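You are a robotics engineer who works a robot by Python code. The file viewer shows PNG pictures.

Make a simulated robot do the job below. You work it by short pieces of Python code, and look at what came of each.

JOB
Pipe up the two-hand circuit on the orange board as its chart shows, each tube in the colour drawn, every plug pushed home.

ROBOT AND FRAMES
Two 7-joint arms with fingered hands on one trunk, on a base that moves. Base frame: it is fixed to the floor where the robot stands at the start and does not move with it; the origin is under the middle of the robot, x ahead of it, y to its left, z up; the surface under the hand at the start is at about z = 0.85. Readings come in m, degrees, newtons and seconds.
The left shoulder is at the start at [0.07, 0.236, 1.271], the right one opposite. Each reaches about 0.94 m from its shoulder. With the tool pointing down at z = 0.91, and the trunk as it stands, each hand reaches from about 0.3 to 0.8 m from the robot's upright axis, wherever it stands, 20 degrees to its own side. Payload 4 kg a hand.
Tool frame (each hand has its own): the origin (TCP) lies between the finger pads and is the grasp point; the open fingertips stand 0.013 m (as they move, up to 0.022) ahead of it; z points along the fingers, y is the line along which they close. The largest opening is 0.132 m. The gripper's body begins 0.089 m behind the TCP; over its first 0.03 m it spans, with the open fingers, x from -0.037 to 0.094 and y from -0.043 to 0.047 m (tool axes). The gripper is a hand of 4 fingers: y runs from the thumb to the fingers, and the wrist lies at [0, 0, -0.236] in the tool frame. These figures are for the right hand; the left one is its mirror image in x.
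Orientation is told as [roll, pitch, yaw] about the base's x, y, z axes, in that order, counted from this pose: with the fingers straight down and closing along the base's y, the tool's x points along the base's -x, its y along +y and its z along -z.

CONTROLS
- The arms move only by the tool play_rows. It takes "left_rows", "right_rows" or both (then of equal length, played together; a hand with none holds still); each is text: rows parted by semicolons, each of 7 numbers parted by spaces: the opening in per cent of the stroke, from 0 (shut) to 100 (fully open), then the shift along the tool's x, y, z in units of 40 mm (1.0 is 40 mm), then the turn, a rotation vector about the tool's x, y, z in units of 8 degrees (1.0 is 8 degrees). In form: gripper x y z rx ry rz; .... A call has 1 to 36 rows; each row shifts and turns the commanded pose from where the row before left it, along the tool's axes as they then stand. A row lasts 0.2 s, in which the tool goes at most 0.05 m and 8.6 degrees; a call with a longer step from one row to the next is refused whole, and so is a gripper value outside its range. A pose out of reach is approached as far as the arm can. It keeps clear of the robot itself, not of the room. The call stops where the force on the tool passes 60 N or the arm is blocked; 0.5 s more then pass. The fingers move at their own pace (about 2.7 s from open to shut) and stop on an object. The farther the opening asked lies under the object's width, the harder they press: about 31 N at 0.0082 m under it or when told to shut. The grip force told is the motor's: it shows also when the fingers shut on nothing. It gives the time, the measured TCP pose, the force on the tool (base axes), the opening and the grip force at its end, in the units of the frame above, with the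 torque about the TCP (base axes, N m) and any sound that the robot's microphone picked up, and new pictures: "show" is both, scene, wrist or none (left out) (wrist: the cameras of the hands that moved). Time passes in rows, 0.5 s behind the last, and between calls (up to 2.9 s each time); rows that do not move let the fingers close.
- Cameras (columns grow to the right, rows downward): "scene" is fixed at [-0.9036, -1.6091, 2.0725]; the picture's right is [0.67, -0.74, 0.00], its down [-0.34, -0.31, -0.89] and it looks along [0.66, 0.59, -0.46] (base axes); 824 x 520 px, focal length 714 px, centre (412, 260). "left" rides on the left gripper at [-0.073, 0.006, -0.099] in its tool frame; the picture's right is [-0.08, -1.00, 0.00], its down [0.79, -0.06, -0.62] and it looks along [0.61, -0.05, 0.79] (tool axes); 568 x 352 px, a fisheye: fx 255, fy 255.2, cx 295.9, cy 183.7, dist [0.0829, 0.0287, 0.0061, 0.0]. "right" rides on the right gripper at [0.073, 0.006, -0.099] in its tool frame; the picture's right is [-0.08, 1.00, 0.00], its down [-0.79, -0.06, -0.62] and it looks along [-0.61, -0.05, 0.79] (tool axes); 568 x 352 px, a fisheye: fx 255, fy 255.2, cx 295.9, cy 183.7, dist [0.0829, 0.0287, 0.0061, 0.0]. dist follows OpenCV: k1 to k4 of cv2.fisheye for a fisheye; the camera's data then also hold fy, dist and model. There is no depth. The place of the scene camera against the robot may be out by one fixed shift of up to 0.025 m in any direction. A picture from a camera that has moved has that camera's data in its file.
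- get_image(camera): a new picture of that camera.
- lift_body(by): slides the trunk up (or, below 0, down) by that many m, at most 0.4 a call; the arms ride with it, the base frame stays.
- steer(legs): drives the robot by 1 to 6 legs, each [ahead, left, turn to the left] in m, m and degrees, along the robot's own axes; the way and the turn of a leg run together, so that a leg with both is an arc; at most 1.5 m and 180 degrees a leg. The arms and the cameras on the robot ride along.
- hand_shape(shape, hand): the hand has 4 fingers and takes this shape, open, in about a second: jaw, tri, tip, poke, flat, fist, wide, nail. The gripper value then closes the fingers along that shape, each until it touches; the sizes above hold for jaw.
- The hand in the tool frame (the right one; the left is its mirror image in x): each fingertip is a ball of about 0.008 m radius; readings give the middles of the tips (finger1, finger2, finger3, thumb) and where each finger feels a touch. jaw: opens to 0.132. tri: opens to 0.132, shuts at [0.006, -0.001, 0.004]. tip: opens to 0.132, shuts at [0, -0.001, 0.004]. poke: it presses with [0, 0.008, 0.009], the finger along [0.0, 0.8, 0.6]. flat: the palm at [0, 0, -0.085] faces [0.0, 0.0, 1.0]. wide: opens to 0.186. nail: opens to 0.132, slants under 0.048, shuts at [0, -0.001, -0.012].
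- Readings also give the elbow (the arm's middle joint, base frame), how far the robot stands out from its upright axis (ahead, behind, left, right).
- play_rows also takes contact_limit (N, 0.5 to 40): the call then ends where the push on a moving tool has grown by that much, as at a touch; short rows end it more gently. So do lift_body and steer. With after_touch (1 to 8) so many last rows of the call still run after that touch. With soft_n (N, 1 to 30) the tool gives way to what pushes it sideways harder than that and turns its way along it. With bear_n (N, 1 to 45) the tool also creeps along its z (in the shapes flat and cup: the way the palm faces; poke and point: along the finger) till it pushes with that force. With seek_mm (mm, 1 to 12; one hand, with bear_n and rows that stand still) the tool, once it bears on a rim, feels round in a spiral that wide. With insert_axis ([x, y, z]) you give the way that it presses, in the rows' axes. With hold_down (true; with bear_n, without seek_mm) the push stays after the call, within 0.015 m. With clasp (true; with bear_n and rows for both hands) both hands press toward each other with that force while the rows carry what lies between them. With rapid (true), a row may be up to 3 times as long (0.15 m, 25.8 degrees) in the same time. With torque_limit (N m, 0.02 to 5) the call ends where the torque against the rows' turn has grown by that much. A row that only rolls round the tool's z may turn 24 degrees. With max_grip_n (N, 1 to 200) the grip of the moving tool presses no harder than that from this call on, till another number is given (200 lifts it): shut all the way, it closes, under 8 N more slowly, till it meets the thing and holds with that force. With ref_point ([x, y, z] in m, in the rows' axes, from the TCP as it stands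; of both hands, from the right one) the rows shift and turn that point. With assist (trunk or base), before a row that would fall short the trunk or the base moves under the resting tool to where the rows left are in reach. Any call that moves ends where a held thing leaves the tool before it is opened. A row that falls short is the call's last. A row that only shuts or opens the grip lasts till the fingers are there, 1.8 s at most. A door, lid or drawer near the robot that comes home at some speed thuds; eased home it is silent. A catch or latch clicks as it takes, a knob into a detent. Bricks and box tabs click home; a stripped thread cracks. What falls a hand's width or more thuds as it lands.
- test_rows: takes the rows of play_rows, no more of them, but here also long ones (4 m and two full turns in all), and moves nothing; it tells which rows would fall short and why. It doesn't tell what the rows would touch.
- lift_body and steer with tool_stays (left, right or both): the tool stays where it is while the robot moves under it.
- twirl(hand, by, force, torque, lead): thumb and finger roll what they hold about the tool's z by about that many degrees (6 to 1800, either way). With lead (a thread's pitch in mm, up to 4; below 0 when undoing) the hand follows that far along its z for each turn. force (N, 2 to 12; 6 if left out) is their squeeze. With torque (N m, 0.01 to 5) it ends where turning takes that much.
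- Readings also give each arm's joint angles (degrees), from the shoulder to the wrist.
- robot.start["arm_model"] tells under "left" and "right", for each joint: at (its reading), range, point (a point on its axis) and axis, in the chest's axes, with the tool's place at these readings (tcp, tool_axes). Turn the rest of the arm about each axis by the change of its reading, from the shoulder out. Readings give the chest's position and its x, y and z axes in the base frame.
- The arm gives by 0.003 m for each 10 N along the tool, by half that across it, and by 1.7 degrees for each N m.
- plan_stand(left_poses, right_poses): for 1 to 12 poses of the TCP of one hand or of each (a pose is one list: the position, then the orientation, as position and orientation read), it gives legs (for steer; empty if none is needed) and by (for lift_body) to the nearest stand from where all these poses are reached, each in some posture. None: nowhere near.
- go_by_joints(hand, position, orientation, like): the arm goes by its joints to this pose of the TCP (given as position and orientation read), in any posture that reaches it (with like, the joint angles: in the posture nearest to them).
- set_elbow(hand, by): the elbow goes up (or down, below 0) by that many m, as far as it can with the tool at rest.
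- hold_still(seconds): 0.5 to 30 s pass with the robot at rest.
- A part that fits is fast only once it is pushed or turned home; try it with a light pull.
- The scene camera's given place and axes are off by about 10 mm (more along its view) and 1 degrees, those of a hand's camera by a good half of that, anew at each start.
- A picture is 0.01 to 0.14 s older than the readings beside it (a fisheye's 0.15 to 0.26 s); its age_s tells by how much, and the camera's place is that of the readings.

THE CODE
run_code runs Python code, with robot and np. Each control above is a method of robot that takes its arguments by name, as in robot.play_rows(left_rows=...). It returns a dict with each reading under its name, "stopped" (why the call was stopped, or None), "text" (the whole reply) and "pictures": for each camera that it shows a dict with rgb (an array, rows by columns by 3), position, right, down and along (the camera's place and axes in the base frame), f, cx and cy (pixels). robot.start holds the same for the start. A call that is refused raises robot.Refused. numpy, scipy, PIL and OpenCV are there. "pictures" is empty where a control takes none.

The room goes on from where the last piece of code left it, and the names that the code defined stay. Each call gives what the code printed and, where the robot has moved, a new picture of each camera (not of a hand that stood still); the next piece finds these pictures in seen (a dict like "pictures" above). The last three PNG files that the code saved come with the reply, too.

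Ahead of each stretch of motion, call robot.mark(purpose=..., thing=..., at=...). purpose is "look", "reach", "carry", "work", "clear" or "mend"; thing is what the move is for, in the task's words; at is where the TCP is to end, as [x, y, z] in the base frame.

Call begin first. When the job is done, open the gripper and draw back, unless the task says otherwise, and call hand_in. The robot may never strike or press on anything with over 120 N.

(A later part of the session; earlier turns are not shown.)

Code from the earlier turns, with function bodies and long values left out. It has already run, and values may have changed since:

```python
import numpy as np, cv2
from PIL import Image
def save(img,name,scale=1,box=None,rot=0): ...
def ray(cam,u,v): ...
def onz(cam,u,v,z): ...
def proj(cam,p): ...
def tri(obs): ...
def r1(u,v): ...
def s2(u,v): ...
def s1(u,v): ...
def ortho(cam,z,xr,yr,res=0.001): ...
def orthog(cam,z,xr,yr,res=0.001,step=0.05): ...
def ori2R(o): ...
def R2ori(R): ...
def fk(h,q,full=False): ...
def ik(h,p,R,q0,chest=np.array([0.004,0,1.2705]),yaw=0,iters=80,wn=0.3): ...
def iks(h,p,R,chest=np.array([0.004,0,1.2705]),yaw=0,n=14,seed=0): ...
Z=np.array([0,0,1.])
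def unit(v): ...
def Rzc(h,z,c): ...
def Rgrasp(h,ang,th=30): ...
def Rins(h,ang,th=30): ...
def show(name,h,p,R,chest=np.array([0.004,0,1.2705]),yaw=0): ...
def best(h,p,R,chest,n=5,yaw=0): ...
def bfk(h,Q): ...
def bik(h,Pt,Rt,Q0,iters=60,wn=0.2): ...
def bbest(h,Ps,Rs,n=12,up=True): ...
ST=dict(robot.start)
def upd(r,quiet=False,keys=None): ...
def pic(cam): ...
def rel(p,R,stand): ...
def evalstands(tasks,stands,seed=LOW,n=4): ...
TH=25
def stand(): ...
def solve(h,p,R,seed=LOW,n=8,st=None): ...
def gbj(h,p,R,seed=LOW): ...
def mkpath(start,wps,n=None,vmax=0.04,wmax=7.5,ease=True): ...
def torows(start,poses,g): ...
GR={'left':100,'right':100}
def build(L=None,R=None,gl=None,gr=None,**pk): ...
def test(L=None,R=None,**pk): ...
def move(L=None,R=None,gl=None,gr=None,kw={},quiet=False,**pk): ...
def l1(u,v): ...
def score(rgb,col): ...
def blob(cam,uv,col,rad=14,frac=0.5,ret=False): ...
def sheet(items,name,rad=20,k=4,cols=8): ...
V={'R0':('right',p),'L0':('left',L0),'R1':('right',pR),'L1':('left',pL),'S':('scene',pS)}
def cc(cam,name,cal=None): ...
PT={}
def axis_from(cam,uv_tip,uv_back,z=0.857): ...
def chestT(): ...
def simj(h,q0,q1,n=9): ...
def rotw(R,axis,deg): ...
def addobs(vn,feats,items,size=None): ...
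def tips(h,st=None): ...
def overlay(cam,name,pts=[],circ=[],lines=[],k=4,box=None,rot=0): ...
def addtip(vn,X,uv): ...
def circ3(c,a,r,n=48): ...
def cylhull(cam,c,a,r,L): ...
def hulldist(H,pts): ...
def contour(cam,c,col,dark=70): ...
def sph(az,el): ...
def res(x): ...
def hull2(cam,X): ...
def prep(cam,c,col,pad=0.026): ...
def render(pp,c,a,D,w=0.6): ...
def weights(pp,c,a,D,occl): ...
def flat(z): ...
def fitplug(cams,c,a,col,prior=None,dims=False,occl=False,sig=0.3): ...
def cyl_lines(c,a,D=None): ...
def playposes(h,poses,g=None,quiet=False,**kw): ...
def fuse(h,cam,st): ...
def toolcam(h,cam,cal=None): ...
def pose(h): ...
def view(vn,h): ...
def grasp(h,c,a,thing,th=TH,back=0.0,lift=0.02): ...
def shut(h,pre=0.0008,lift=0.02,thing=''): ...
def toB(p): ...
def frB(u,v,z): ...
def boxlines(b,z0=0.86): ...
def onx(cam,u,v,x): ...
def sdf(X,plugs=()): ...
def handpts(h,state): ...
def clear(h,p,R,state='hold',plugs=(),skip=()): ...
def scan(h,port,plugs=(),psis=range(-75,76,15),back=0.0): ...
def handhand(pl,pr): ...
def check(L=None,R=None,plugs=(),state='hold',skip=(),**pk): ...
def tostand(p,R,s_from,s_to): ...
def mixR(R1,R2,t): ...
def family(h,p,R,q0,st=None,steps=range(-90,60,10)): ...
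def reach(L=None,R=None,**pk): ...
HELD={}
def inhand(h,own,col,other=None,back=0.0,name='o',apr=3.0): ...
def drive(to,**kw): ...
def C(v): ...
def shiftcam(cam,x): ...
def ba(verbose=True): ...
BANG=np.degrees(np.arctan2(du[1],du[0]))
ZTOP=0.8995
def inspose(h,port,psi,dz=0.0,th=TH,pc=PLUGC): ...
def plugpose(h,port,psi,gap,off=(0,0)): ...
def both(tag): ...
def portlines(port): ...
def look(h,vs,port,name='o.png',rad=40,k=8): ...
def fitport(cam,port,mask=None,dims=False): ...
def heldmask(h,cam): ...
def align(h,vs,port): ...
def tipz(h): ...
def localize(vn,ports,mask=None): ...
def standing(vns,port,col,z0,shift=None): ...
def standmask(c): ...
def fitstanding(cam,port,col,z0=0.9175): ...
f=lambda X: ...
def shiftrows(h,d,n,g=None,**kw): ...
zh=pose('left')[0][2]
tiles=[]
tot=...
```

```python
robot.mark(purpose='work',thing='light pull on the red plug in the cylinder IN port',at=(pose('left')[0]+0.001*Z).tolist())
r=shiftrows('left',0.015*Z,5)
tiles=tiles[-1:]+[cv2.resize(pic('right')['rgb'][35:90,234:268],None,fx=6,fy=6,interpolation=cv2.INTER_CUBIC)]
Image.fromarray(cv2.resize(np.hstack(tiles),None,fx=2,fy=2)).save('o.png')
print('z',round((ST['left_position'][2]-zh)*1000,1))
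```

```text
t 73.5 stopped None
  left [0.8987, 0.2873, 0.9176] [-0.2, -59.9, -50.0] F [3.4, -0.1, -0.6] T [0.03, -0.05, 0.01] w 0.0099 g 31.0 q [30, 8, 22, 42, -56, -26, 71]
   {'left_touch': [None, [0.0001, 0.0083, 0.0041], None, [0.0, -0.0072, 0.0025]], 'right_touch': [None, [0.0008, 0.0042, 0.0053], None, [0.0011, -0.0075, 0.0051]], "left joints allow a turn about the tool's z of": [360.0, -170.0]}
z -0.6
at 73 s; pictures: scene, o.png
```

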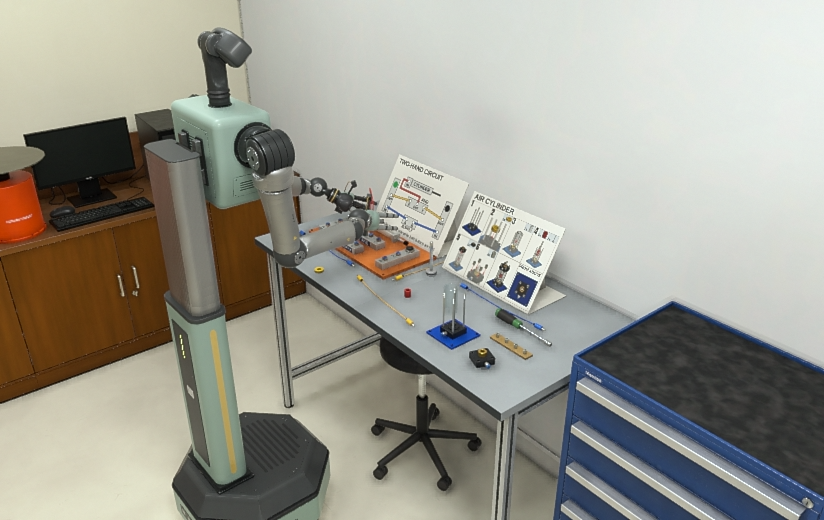

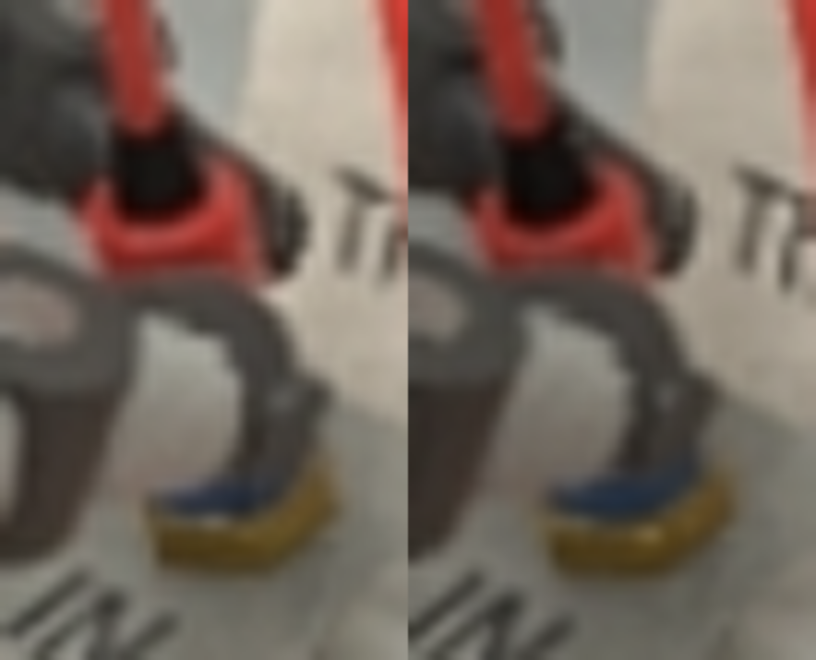

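```python
def release(h,thing,tug=0.0015,g=19):
    p0,R0_=pose(h);q=(p0+tug*Z,R0_)
    robot.mark(purpose='clear',thing=thing,at=q[0].tolist())
    return playposes(h,[q,q,q],g=[0,g,g])
release('left','red plug in the cylinder IN port')
p0,R0_=pose('left')
vL=(frB(-0.025,0.175,0.995),Rins('left',-55+BANG,TH))
Lw=[(p0-0.03*R0_[:,2]+0.012*Z,R0_),vL]
ct,at=inhand('right','R16','red',name='a')
print(HELD['right'])
hr=plugpose('right','AO',46,0.008);Rw=[(hr[0]+0.015*Z,hr[1]),hr]
check(Lw,Rw,plugs=['CY'],skip=['AO','PCY','TCY'],n=7)
```

```text
t 75.3 stopped None
  left [0.8979, 0.2881, 0.9222] [-0.1, -60.0, -50.1] F [-0.2, 0.1, 0.0] T [0.0, 0.02, 0.01] w 0.0245 g 0.2 q [30, 8, 22, 43, -56, -26, 71]
   {'left_mean force': [0.11, -0.02, 0.25], 'right_mean force': [0.35, -0.26, -0.05], 'right_touch': [None, [0.0011, 0.0039, 0.0058], None, [0.0014, -0.0079, 0.0046]], "left joints allow a turn about the tool's z of": [360.0, -170.0]}
right c [ 3.3 -2.2  7.5] a [-0.912 -0.012  0.411] pitch 24.2 side -0.7 tip [-22.2  -2.5  19. ] sd [0.16 0.14 0.3  0.14 0.13]
(array([ 0.0037, -0.0016,  0.0078]), array([-0.9082, -0.0032,  0.4185]))
0 d 0.164 el [84, 89] (106, 'th', 'th') [(21.1, 'CY', 'mid'), (61.5, 'AND', 'sp-1')]
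1 d 0.153 el [84, 89] (102, 'th', 'th') [(35.2, 'green', 'sp-1'), (56.0, 'AND', 'sp-1')]
2 d 0.147 el [86, 89] (108, 'th', 'th') [(42.6, 'green', 'sp-1'), (49.4, 'Y', 'sp-1')]
3 d 0.148 el [87, 89] (119, 'th', 'th') [(48.9, 'green', 'sp-1'), (43.2, 'Y', 'sp-1')]
4 d 0.156 el [88, 89] (130, 'th', 'th') [(54.5, 'green', 'sp-1'), (37.7, 'Y', 'sp-1')]
5 d 0.170 el [89, 89] (143, 'th', 'th') [(61.5, 'green', 'sp-1'), (31.2, 'Y', 'sp-1')]
6 d 0.179 el [90, 89] (149, 'th', 'th') [(65.2, 'green', 'sp-1'), (26.7, 'AND', 'sp-1')]
every row is in reach
at 75 s; pictures: scene, left, a.png
```

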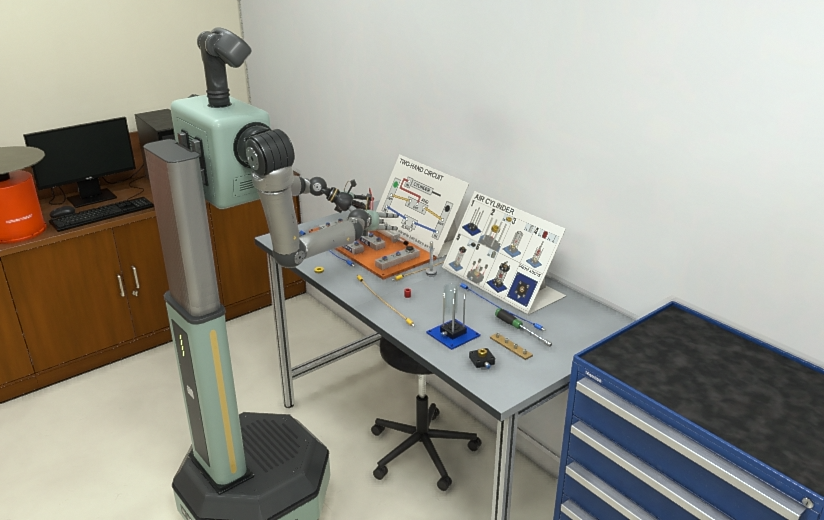

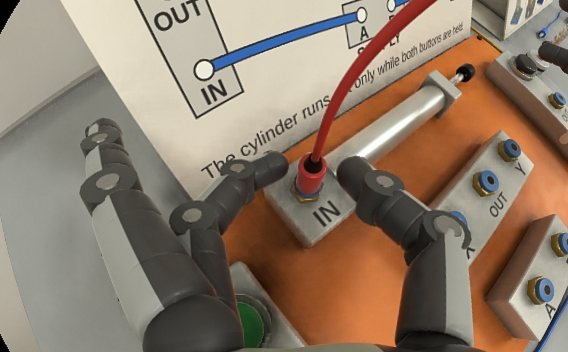

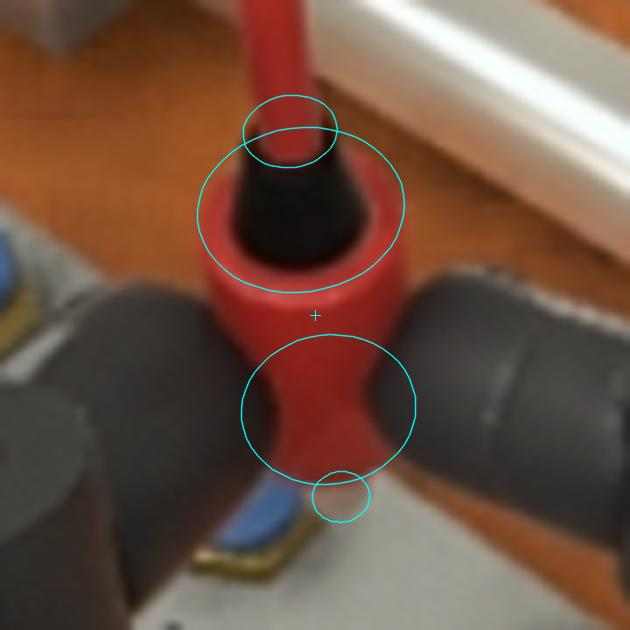

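```python
robot.mark(purpose='carry',thing='red plug to the AND OUT port',at=hr[0].tolist())
move(Lw,Rw,n=7)
vs=both('17');look('right',vs,'AO',rad=32)
d=align('right',vs,'AO');localize('R17',['X','Y','B'])
tiles=[]
for v in ('L17','R17'):
    cam=C(v);u,w=proj(cam,PT['CY']+0.012*Z).round().astype(int);overlay(cam,'tmp.jpg',[],[],cyl_lines(np.r_[PT['CY'][:2],ZTOP+0.0131],-Z)[:2],box=(u-30,w-30,u+30,w+30),k=10);tiles.append(np.array(Image.open('tmp.jpg')))
Image.fromarray(np.hstack(tiles)).save('o2.png')
```

```text
t 77.7 stopped None
  left [0.8072, 0.3654, 0.9934] [0.5, -64.9, -64.4] F [0.1, -0.4, -0.3] T [0.01, -0.03, 0.0] w 0.0245 g 0.1 q [23, 22, 20, 58, -83, -14, 88]
  right [0.7968, 0.1834, 0.9358] [0.3, 65.3, -142.8] F [-0.7, -0.9, -0.1] T [0.01, -0.01, -0.01] w 0.0091 g 13.7 q [10, -8, -11, 71, -28, -21, 81]
   {'right_touch': [None, [0.0006, 0.0039, 0.0065], None, [0.0005, -0.0084, 0.0051]], "left joints allow a turn about the tool's z of": [350.0, -80.0], "right joints allow a turn about the tool's z of": [0.0, -360.0]}
   err left [ 0.3 -1.9 -1.6] mm 0.3 deg
   err right [-1.2 -0.7  0.4] mm 0.1 deg
tip-port (u,v,z) mm [-0.2 -0.3  9. ] tilt [-0.1  0. ]
right box origin 261 147 k 8
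left box origin 339 68 k 8
port seen [0.8029 0.1901 0.8995] tip [0.8038 0.1903 0.9085] need [-0.8 -0.2 -9. ]
port shifts {'X': [-1.5, 0.1], 'Y': [-1.6, -1.2], 'B': [-1.5, -1.2]}
at 78 s; pictures: scene, right, left, o.png, o2.png
```

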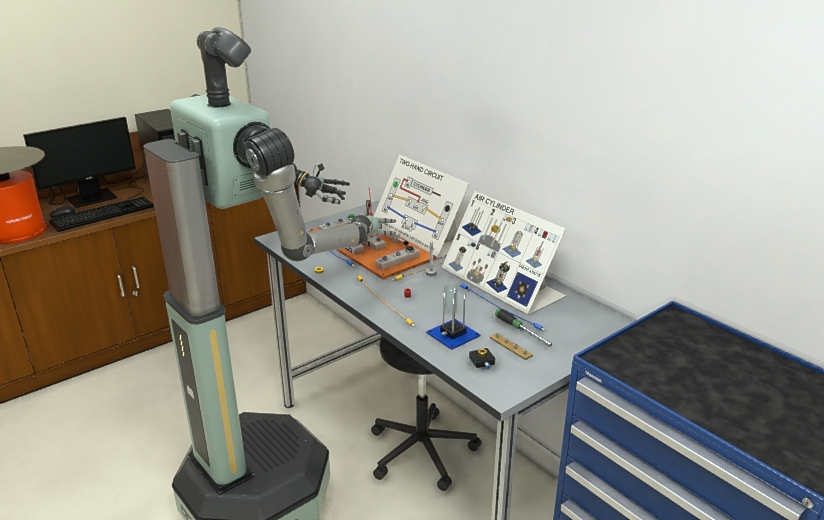

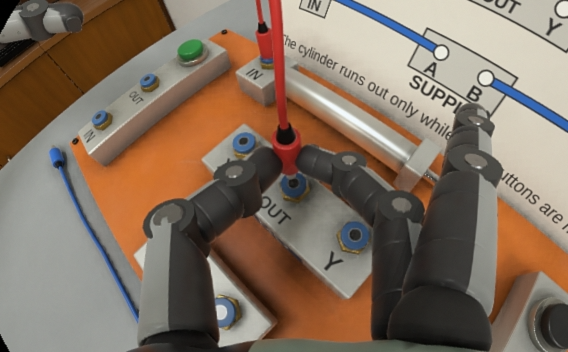

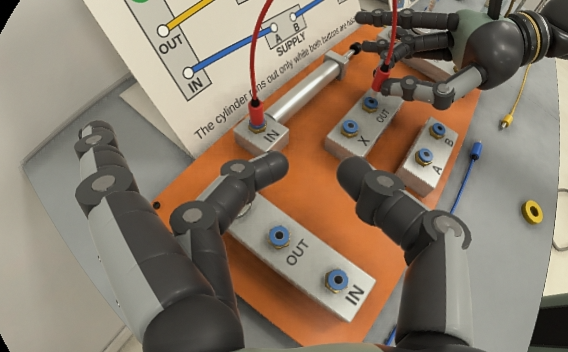

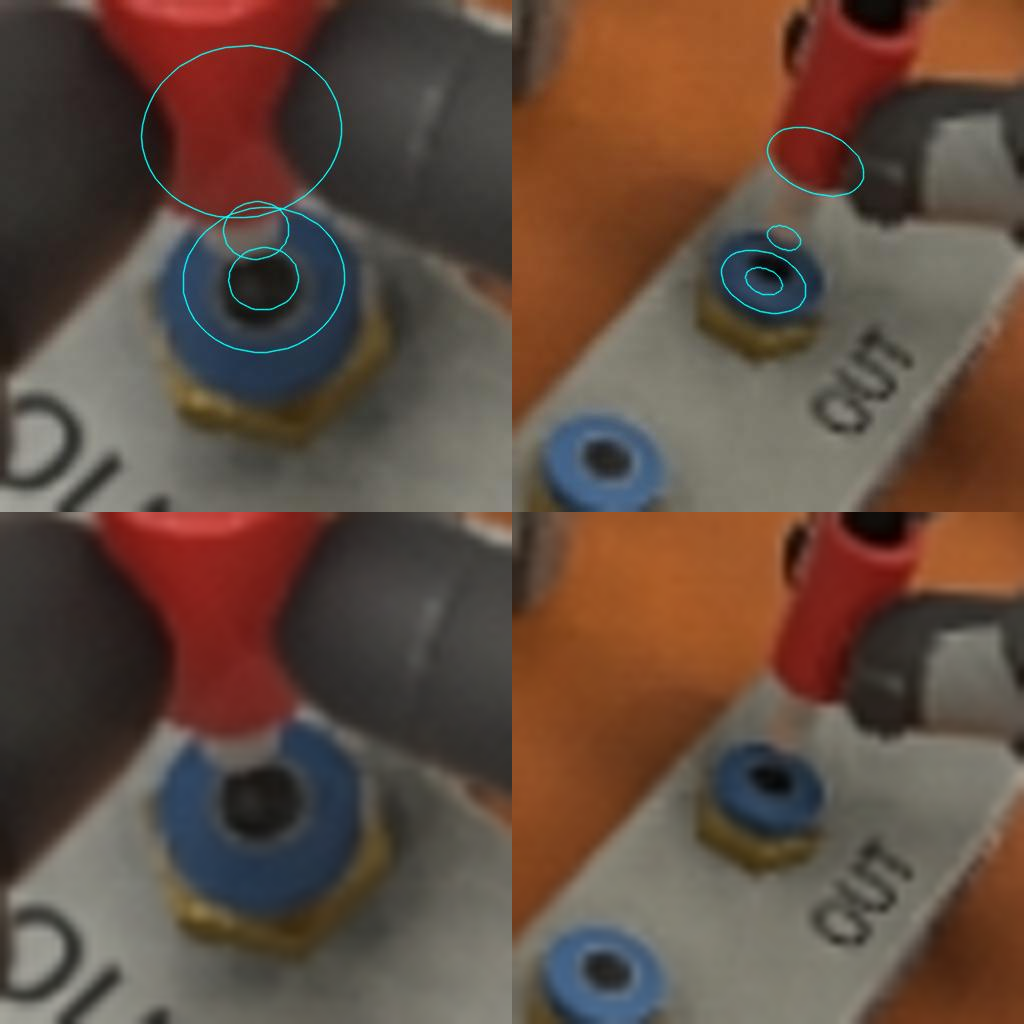

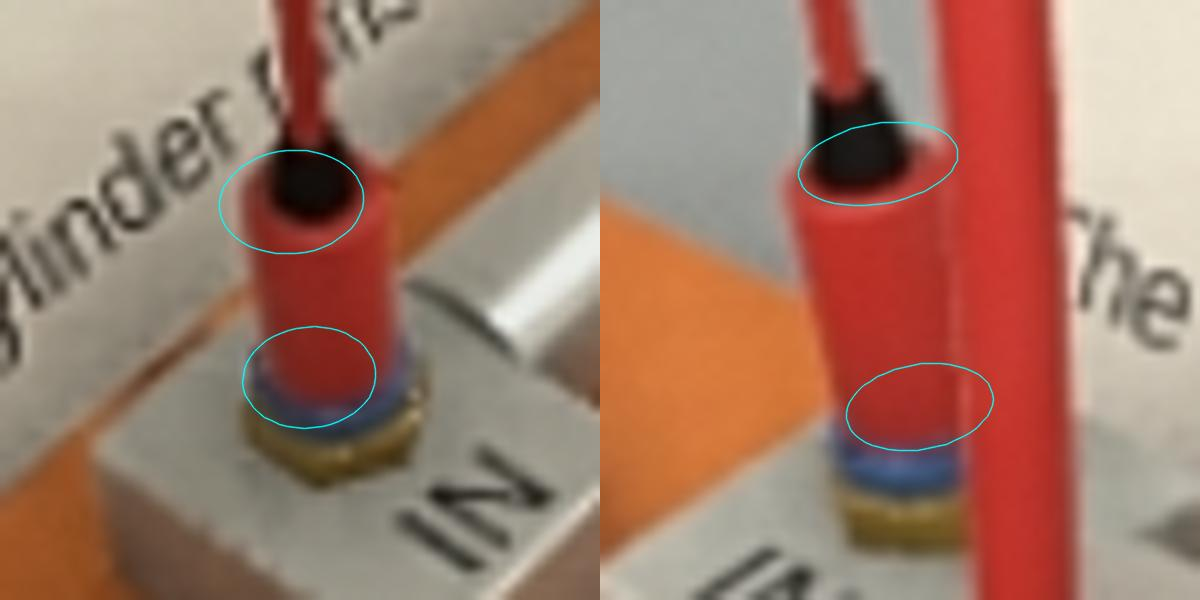

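```python
HELD['right']=(ct,at)
def start_in(h,vs,port,thing,depth=9.5):
    d=align(h,vs,port);p0,R0_=pose(h);p1=p0+d
    robot.mark(purpose='work',thing=thing,at=(p1-[0,0,0.015]).tolist())
    zs=[z for z in (4,2,0.5,-1,-2.5,-4.5,-6.5,-8) if z<-d[2]*1000-2]+[-depth]
    r=playposes(h,[(p1+[0,0,z/1000],R0_) for z in zs],contact_limit=3.5);print('tip z',tipz(h));return r
r=start_in('right',vs,'AO','red plug into the AND OUT port')
vs=both('18');look('right',vs,'AO',rad=32)
```

```text
port seen [0.8029 0.1901 0.8995] tip [0.8027 0.1906 0.9083] need [ 0.2 -0.5 -8.8]
t 79.8 stopped stopped in row 8 (right hand): the force on the tool changed by as much as was asked; the commanded pose now lies on the row's line, as far along as the tool got
  right [0.7972, 0.1813, 0.924] [0.2, 65.0, -142.8] F [-1.0, -0.9, -1.7] T [-0.04, 0.03, -0.02] w 0.0092 g 23.4 q [11, -8, -11, 68, -28, -19, 80]
   {'right_touch': [None, [0.0014, 0.0044, 0.0057], None, [0.0011, -0.0091, 0.0062]], "right joints allow a turn about the tool's z of": [0.0, -360.0], 'stopped in row 8 (right hand)': "the force on the tool changed by as much as was asked; the commanded pose now lies on the row's line, as far along as the tool got"}
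tip z -3.6620948801658892
tip-port (u,v,z) mm [-0.1 -2.  -4.3] tilt [-1.  -0.1]
right box origin 258 142 k 8
left box origin 338 72 k 8
at 80 s; pictures: scene, right, o.png
```

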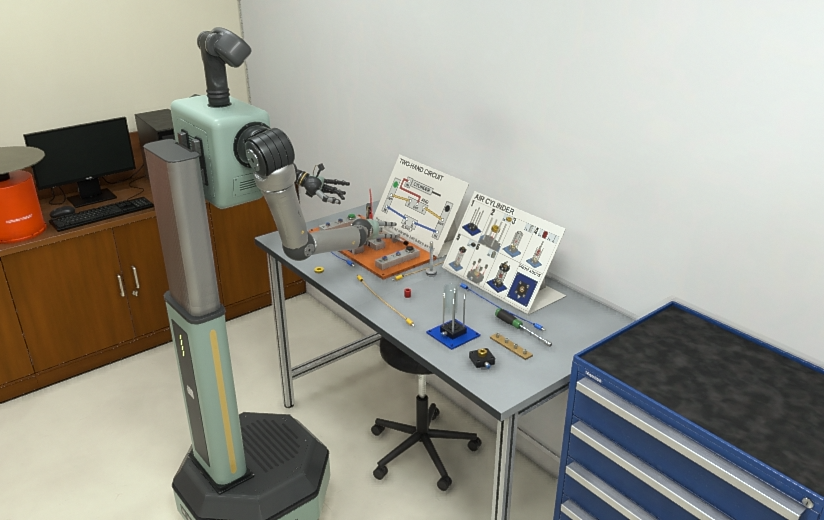

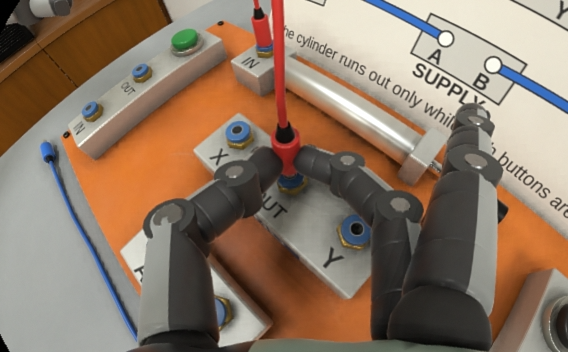

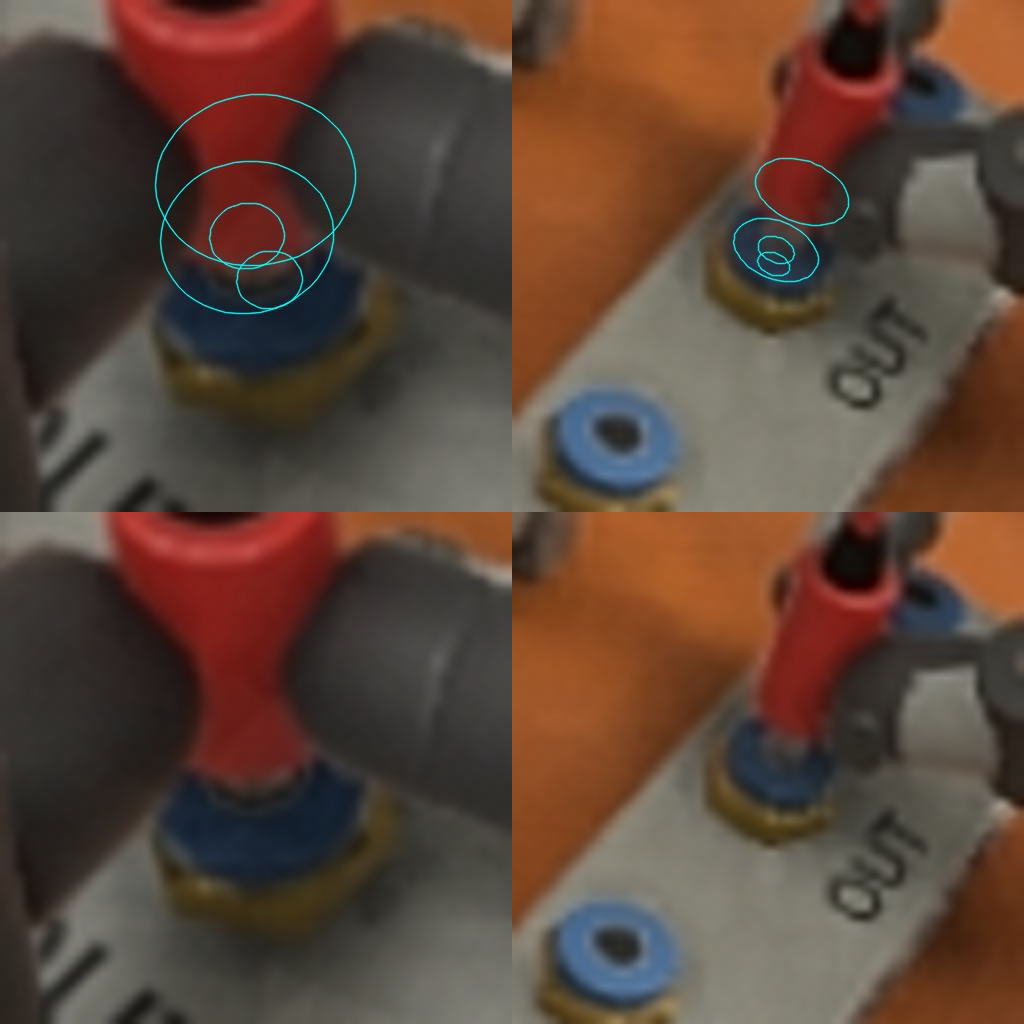

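```python
def repinch_open(h,port,thing,fwd=0.006,up=0.003,g=14):
    p0,R0_=pose(h);fw=unit(np.r_[R0_[:2,2],0]);p1=p0+fwd*fw+up*Z
    robot.mark(purpose='reach',thing=thing,at=p1.tolist())
    return playposes(h,[(p0,R0_),(0.5*(p0+p1),R0_),(p1,R0_)],g=g)
def centre_err(h,vn,port,col,z0,name='o.png'):
    cam=C(vn);pt,Rt=cam['tool'];c,a,pp=fitstanding(cam,port,col,z0)
    ft=cam['ft']@Rt.T+pt;mid=(ft[1]+ft[3])/2;fw=unit(np.r_[Rt[:2,2],0])
    at_pinch=c+a*(c[2]-mid[2]);e=np.array([(at_pinch-mid)@fw,(at_pinch-mid)@Rt[:,1],(c-mid)[2]]);e2=np.array([(pp-mid)@fw,(pp-mid)@Rt[:,1]])
    print('gap',round((c[2]-0.0131-ZTOP)*1000,1),'tilt',np.degrees([-a@fw,-a@Rt[:,1]]).round(1),'plug-mid fwd,side,z',(e*1000).round(1),'port-mid',(e2*1000).round(1))
    u,v=proj(cam,c).round().astype(int)
    overlay(cam,name,[],[(t,0.008) for t in ft],cyl_lines(c,a)[:2]+[np.r_[circ3(pp,Z,0.008)]],box=(u-60,v-40,u+60,v+50),k=6)
    return e,e2,fw
repinch_open('right','AO','red plug in the AND OUT port',fwd=0.0055,up=0.0035)
print(ST['right_fingertips'])
vs=both('19');e,e2,fw=centre_err('right','R19','AO','red',0.9225)
save(V['L19'][1]['rgb'],'o2.png',8,(335,50,425,130))
```

```text
t 81.7 stopped None
  right [0.8026, 0.186, 0.928] [0.3, 65.3, -142.9] F [0.0, 0.4, -0.1] T [0.0, -0.05, -0.05] w 0.0169 g 0.1 q [12, -8, -11, 68, -27, -20, 80]
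   {"right joints allow a turn about the tool's z of": [0.0, -360.0]}
[[0.0228, 0.0998, -0.01], [-0.0004, 0.0173, 0.0064], [-0.0226, 0.1006, -0.0096], [-0.0009, -0.0188, 0.004]]
gap 9.3 tilt [3.8 1.1] plug-mid fwd,side,z [ 0.1 -0.3 -3.4] port-mid [-2.3 -1.3]
at 82 s; pictures: scene, right, o.png, o2.png
```

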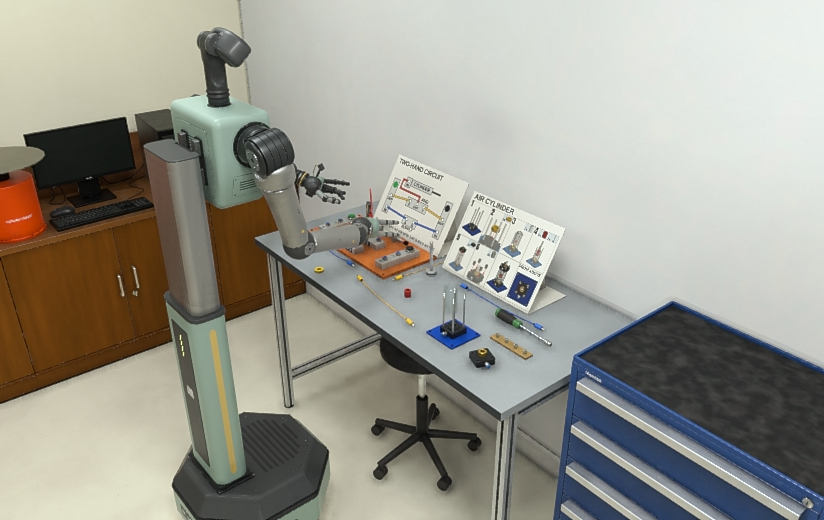

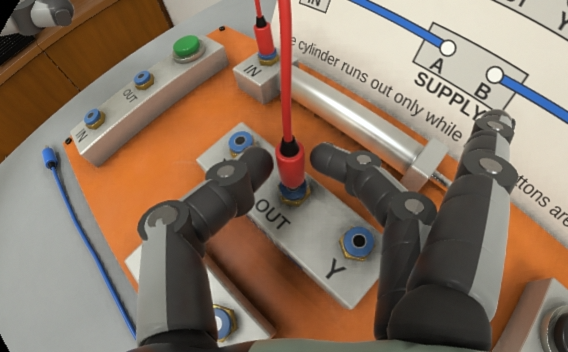

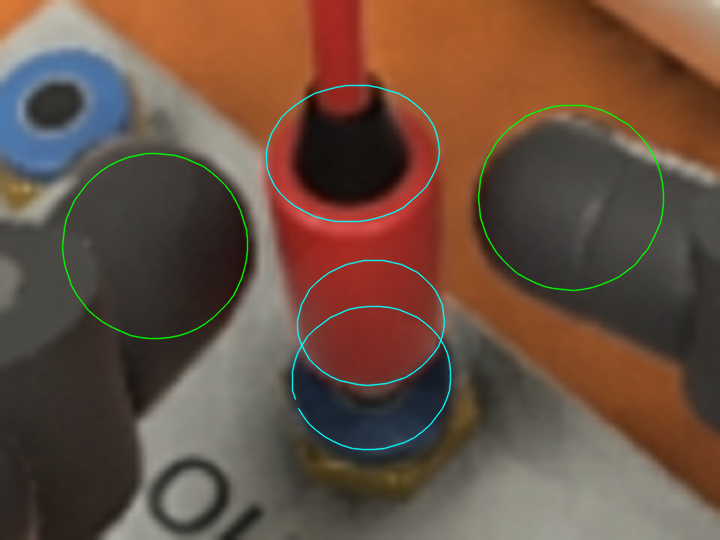

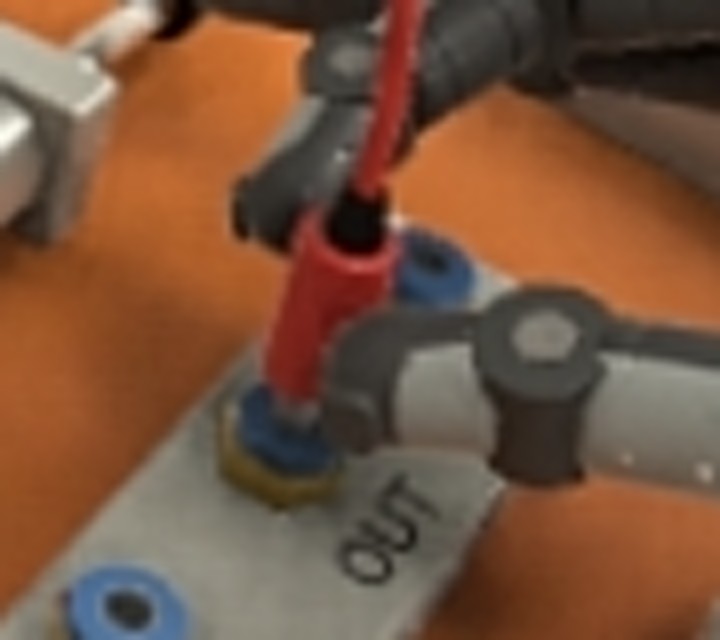

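```python
def press_home(h,thing,corr=np.zeros(3),travel=27,lim=18):
    p0,R0_=pose(h);p1=p0+corr
    robot.mark(purpose='work',thing=thing,at=(p1-0.009*Z).tolist())
    r=playposes(h,[(p1,R0_)]*5,g=[GR[h],0,0,0,0] if np.linalg.norm(corr)>0.001 else 0);print(ST[h+'_fingertips'])
    if not(ST[h+'_finger_force']>20 and ST[h+'_width']>0.0075): print('GRIP NOT GOOD');return None
    p1,R1=pose(h);z0=p1[2]
    zs=list(np.arange(2,15,2.0))+list(np.arange(15.3,travel+0.1,1.3))
    r=playposes(h,[(p1-Z*0.001*k,R1) for k in zs],contact_limit=lim)
    print('sank',round((z0-pose(h)[0][2])*1000,1),'heard',r.get('heard'),ST[h+'_fingertips']);return r
r=press_home('right','red plug into the AND OUT port',corr=-0.0005*pose('right')[1][:,1])
vs=both('20')
save(V['L20'][1]['rgb'],'o2.png',8,(335,50,425,130));save(V['R20'][1]['rgb'],'o.png',6,(230,120,350,220))
```

```text
t 83.7 stopped None
  right [0.8026, 0.1859, 0.9277] [0.2, 65.3, -143.0] F [-0.7, 0.4, -0.5] T [-0.01, 0.01, 0.03] w 0.0073 g 30.9 q [12, -8, -11, 68, -27, -19, 80]
   {'left_mean force': [0.32, -0.28, -0.09], 'right_mean force': [-0.46, 0.75, -0.29], 'right_touch': [None, [0.0, 0.0075, 0.0049], None, [0.0, -0.0069, 0.0042]], "right joints allow a turn about the tool's z of": [0.0, -360.0]}
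[[0.0235, 0.0878, -0.0019], [0.0004, 0.0112, 0.0048], [-0.0231, 0.0792, 0.0026], [-0.0001, -0.0128, 0.0022]]
GRIP NOT GOOD
at 84 s; pictures: scene, right, o2.png, o.png
```

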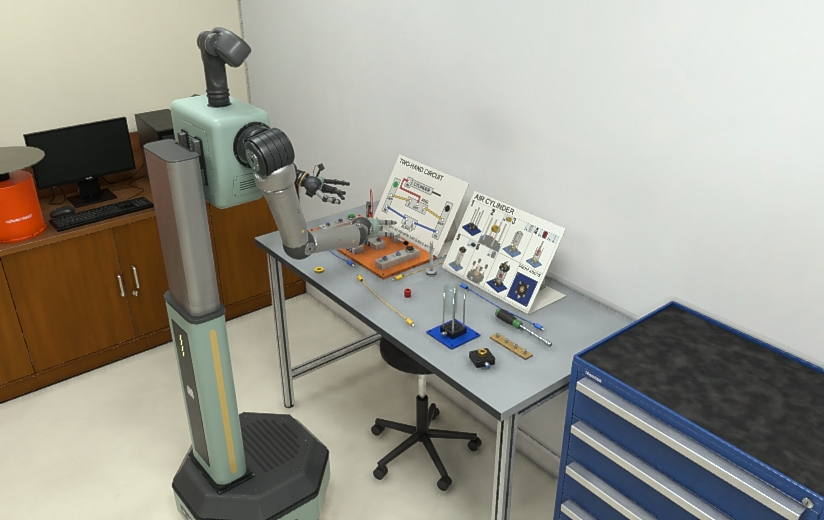

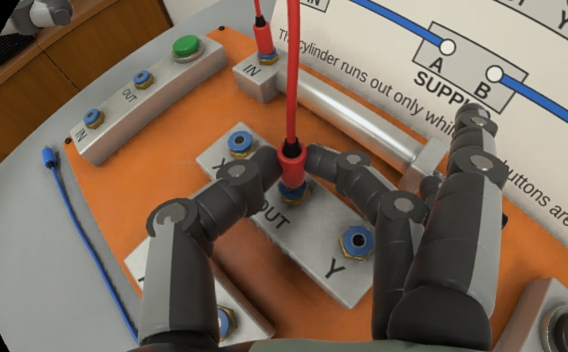

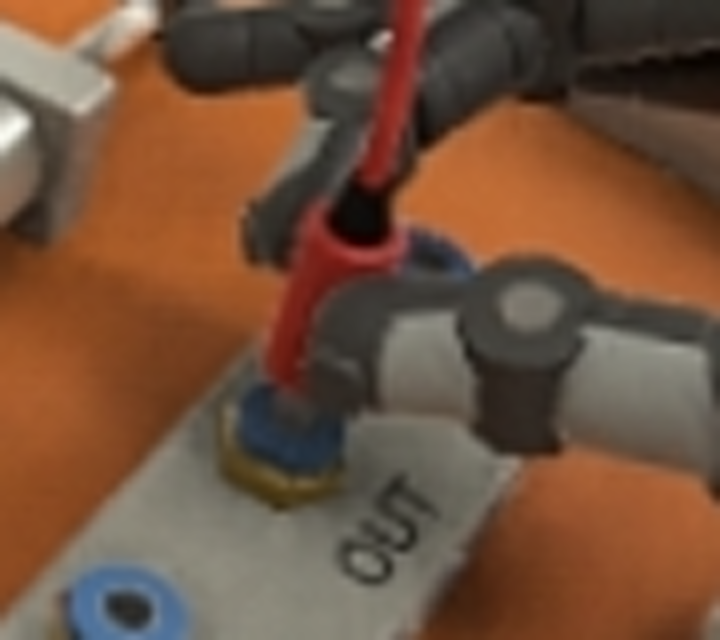

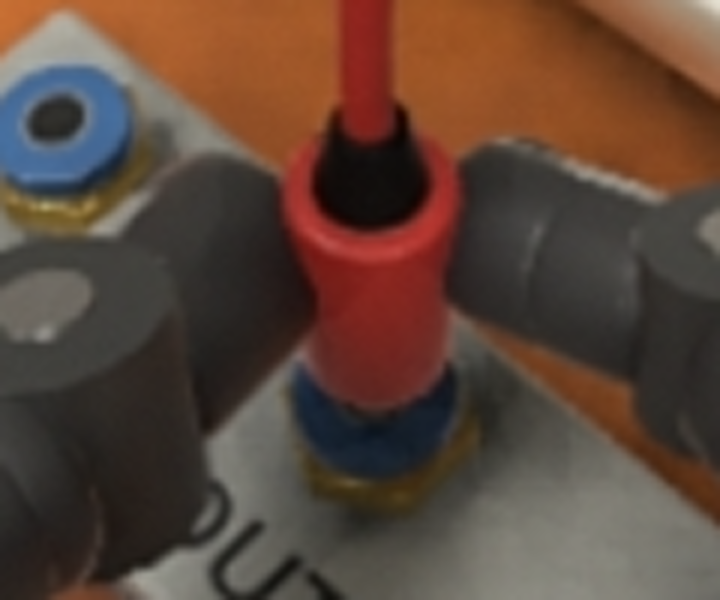

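```python
def push(h,travel=27,lim=18):
    p1,R1=pose(h);z0=p1[2]
    zs=list(np.arange(2,15,2.0))+list(np.arange(15.3,travel+0.1,1.3))
    r=playposes(h,[(p1-Z*0.001*k,R1) for k in zs],contact_limit=lim)
    print('sank',round((z0-pose(h)[0][2])*1000,1),'heard',r.get('heard'),ST[h+'_fingertips']);return r
def press_home(h,thing,corr=np.zeros(3),travel=27,lim=18):
    p0,R0_=pose(h);p1=p0+corr
    robot.mark(purpose='work',thing=thing,at=(p1-0.009*Z).tolist())
    r=playposes(h,[(p1,R0_)]*5,g=[GR[h],0,0,0,0] if np.linalg.norm(corr)>0.001 else 0);ft=np.array(ST[h+'_fingertips']);print(ft.tolist())
    if not(ST[h+'_finger_force']>20 and ft[1,1]-ft[3,1]>0.022): print('GRIP NOT GOOD');return None
    return push(h,travel,lim)
r=push('right')
vs=both('21')
save(V['L21'][1]['rgb'],'o2.png',8,(335,50,425,130));save(V['R21'][1]['rgb'],'o.png',6,(230,120,350,220))
```

```text
t 86.0 stopped stopped in row 9 (right hand): the force on the tool changed by as much as was asked; the commanded pose now lies on the row's line, as far along as the tool got
  right [0.8017, 0.1886, 0.924] [1.4, 65.7, -141.7] F [-2.1, 0.1, 3.9] T [0.0, 0.01, -0.02] w 0.0079 g 31.0 q [12, -8, -11, 66, -27, -18, 79]
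   {'right_touch': [None, [0.0005, 0.0081, 0.0047], None, [0.0002, -0.0057, 0.0031]], "right joints allow a turn about the tool's z of": [0.0, -360.0], 'stopped in row 9 (right hand)': "the force on the tool changed by as much as was asked; the commanded pose now lies on the row's line, as far along as the tool got"}
sank 3.8 heard None [[0.0235, 0.0878, -0.0019], [0.0004, 0.0112, 0.0048], [-0.0233, 0.0783, 0.0033], [0.0, -0.0115, 0.0038]]
at 86 s; pictures: scene, right, o2.png, o.png
```

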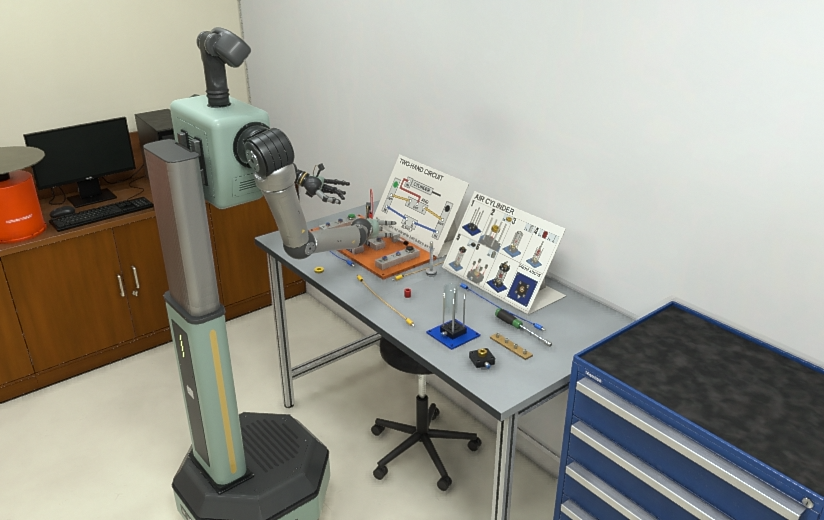

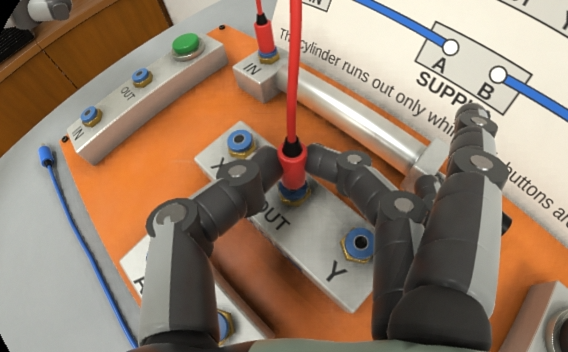

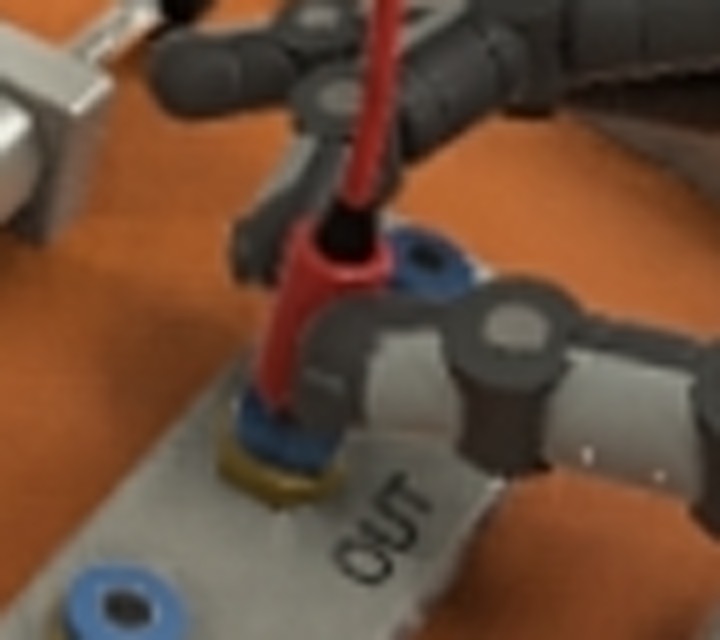

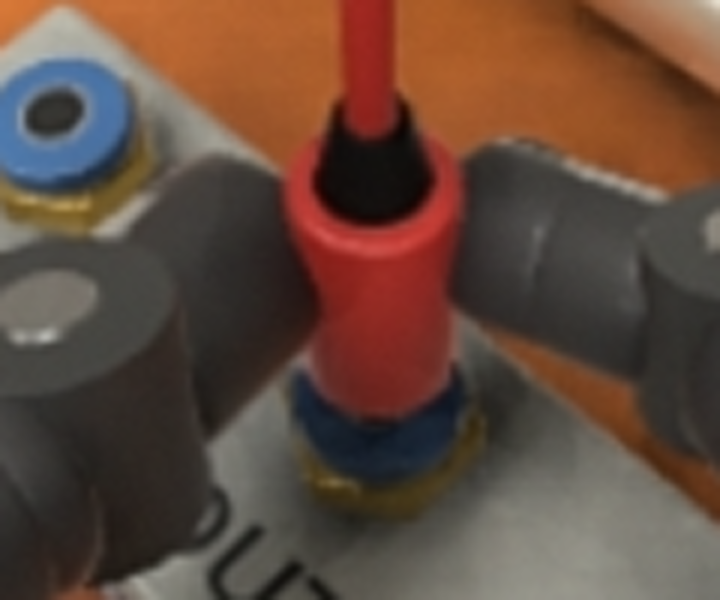

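```python
def tiltfit(vns,port,col,z0,name='o.png'):
    out=[];tiles=[];cams=[]
    for v in vns:
        cam=C(v);c=np.r_[PT[port][:2],z0]
        pp,x=fitport(cam,port,standmask(c));cam=dict(cam);cam['position']=cam['position']-np.r_[x[:2]/1000,0];cams.append(cam);out.append(x[:2].round(1).tolist())
    pp=np.r_[PT[port][:2],ZTOP]
    def prior(c,a): return np.r_[((c+a*(c[2]-ZTOP))-pp)[:2]/0.0005,a[:2]/0.2,(c[2]-z0)/0.004]
    c,a,D,sd=fitplug(cams,np.r_[pp[:2],z0],-Z,col,prior=prior,occl=True)
    for cam in cams:
        u,v=proj(cam,c).round().astype(int);u=int(np.clip(u,35,533));v=int(np.clip(v,35,317))
        overlay(cam,'tmp.jpg',[],[],cyl_lines(c,a)[:2]+[circ3(pp,Z,0.008),[pp,pp+0.04*Z]],box=(u-35,v-35,u+35,v+35),k=9);tiles.append(np.array(Image.open('tmp.jpg')))
    Image.fromarray(np.hstack(tiles)).save(name)
    return c,a,out
R_=pose('right')[1];fw=unit(np.r_[R_[:2,2],0])
for t_,z0 in (('19',0.922),('20',0.922),('21',0.918)):
    c,a,out=tiltfit(['R'+t_,'L'+t_],'AO','red',z0,'o%s.png'%t_);print(t_,out,'gap',round((c[2]-0.0131-ZTOP)*1000,1),'lean fwd,side',np.degrees([-a@fw,-a@R_[:,1]]).round(1))
```

```text
19 [[-0.6, -1.0], [-0.4, -2.8]] gap 10.4 lean fwd,side [3.2 1.6]
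20 [[-0.5, -0.5], [-0.5, -3.0]] gap 10.2 lean fwd,side [1.2 4.6]
21 [[-1.7, -0.2], [0.9, 11.5]] gap 13.2 lean fwd,side [2.1 4.7]
at 86 s; pictures: o19.png, o20.png, o21.png
```

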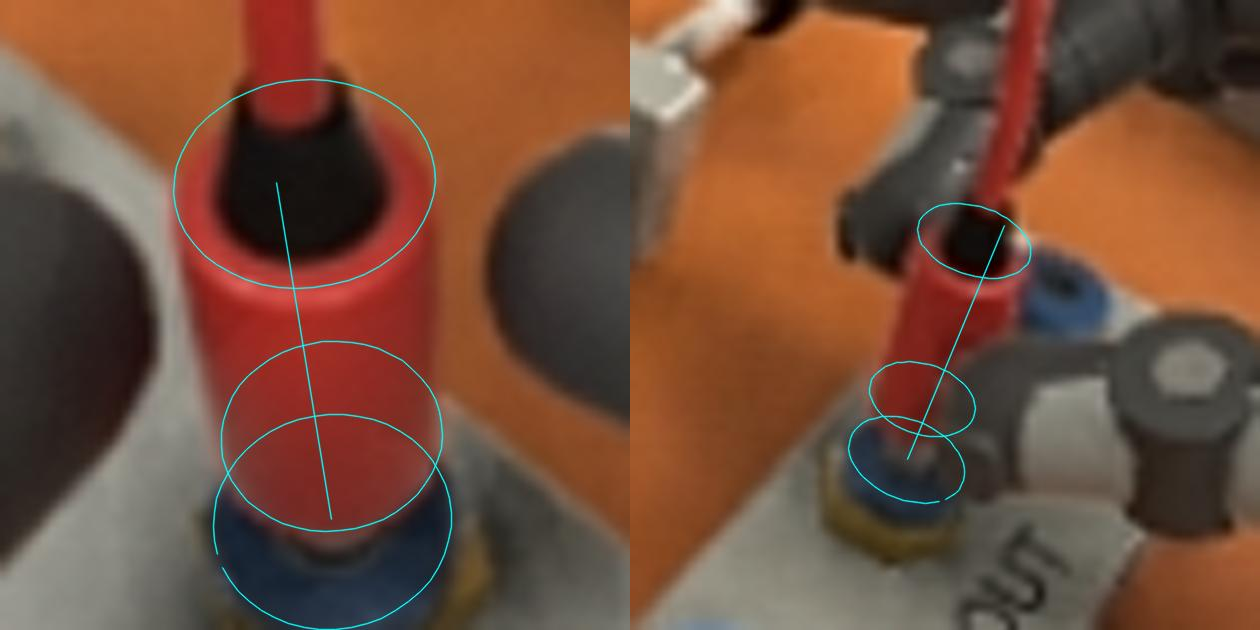

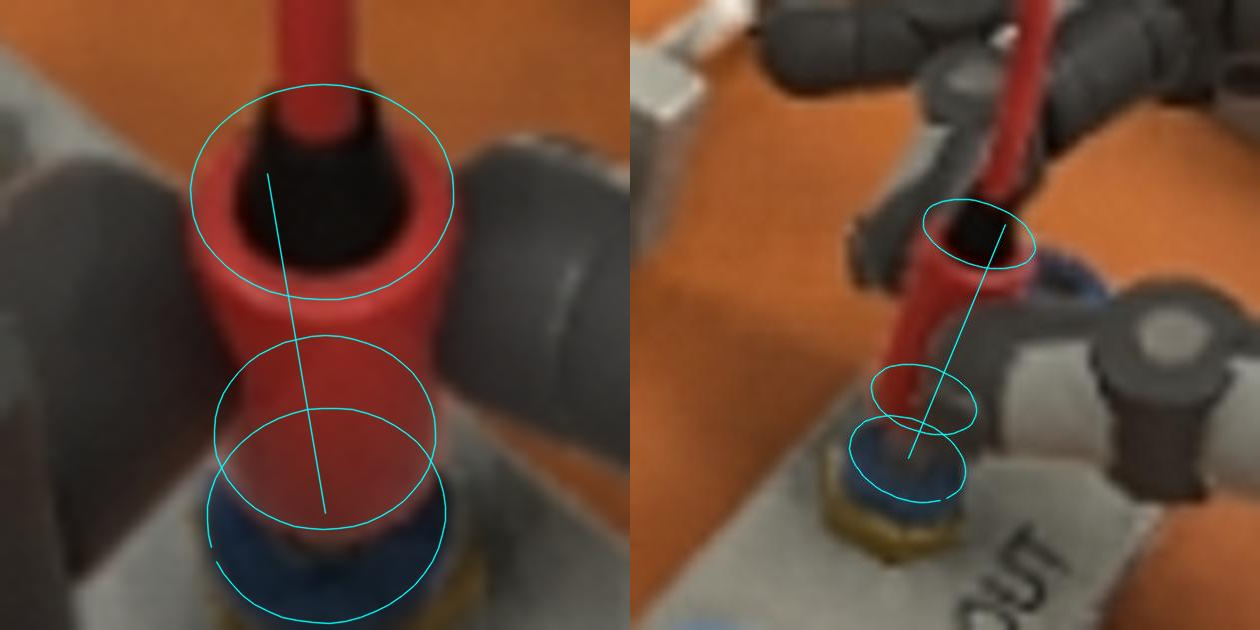

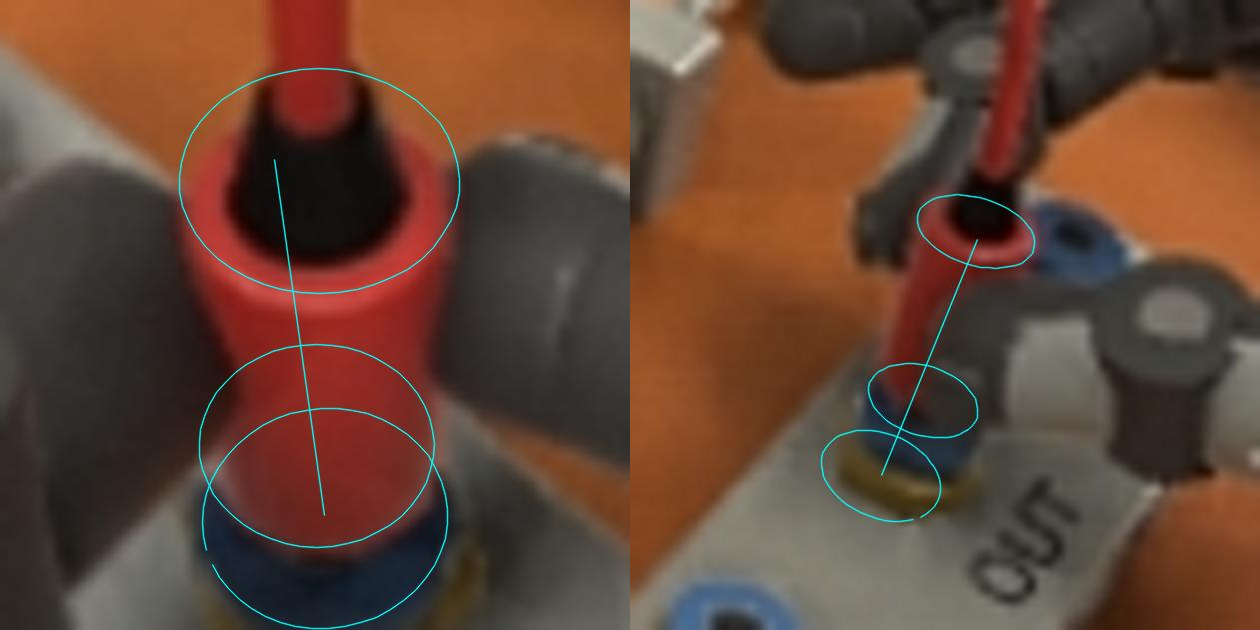

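```python
def tiltfit(vns,port,col,z0,name='o.png',shifts={}):
    out=[];tiles=[];cams=[]
    for v in vns:
        cam=C(v);c=np.r_[PT[port][:2],z0]
        x=np.array(shifts[v]) if v in shifts else fitport(cam,port,standmask(c))[1]
        cam=dict(cam);cam['position']=cam['position']-np.r_[x[:2]/1000,0];cams.append(cam);out.append(x[:2].round(1).tolist())
    pp=np.r_[PT[port][:2],ZTOP]
    def prior(c,a): return np.r_[((c+a*(c[2]-ZTOP))-pp)[:2]/0.0005,a[:2]/0.2,(c[2]-z0)/0.004]
    c,a,D,sd=fitplug(cams,np.r_[pp[:2],z0],-Z,col,prior=prior,occl=True)
    for cam in cams:
        u,v=proj(cam,c).round().astype(int);u=int(np.clip(u,35,533));v=int(np.clip(v,35,317))
        overlay(cam,'tmp.jpg',[],[],cyl_lines(c,a)[:2]+[circ3(pp,Z,0.008),[pp,pp+0.04*Z]],box=(u-35,v-35,u+35,v+35),k=9);tiles.append(np.array(Image.open('tmp.jpg')))
    Image.fromarray(np.hstack(tiles)).save(name)
    return c,a,out
c,a,out=tiltfit(['R21','L21'],'AO','red',0.918,shifts={'L21':(-0.45,-2.9)});print(out,'gap',round((c[2]-0.0131-ZTOP)*1000,1),'lean fwd,side',np.degrees([-a@fw,-a@R_[:,1]]).round(1),'centre off',[((c-PT['AO'])@e_*1000).round(1) for e_ in (fw,R_[:,1])])
print(ST['right_force'],np.array(ST['right_force'])@fw,np.array(ST['right_force'])@R_[:,1])
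```

```text
[[-1.7, -0.2], [-0.4, -2.9]] gap 8.0 lean fwd,side [4.1 3.9] centre off [np.float64(1.6), np.float64(1.3)]
[-2.1, 0.1, 3.9] -1.6219578374495551 -1.3059295426401336
at 86 s; pictures: o.png
```

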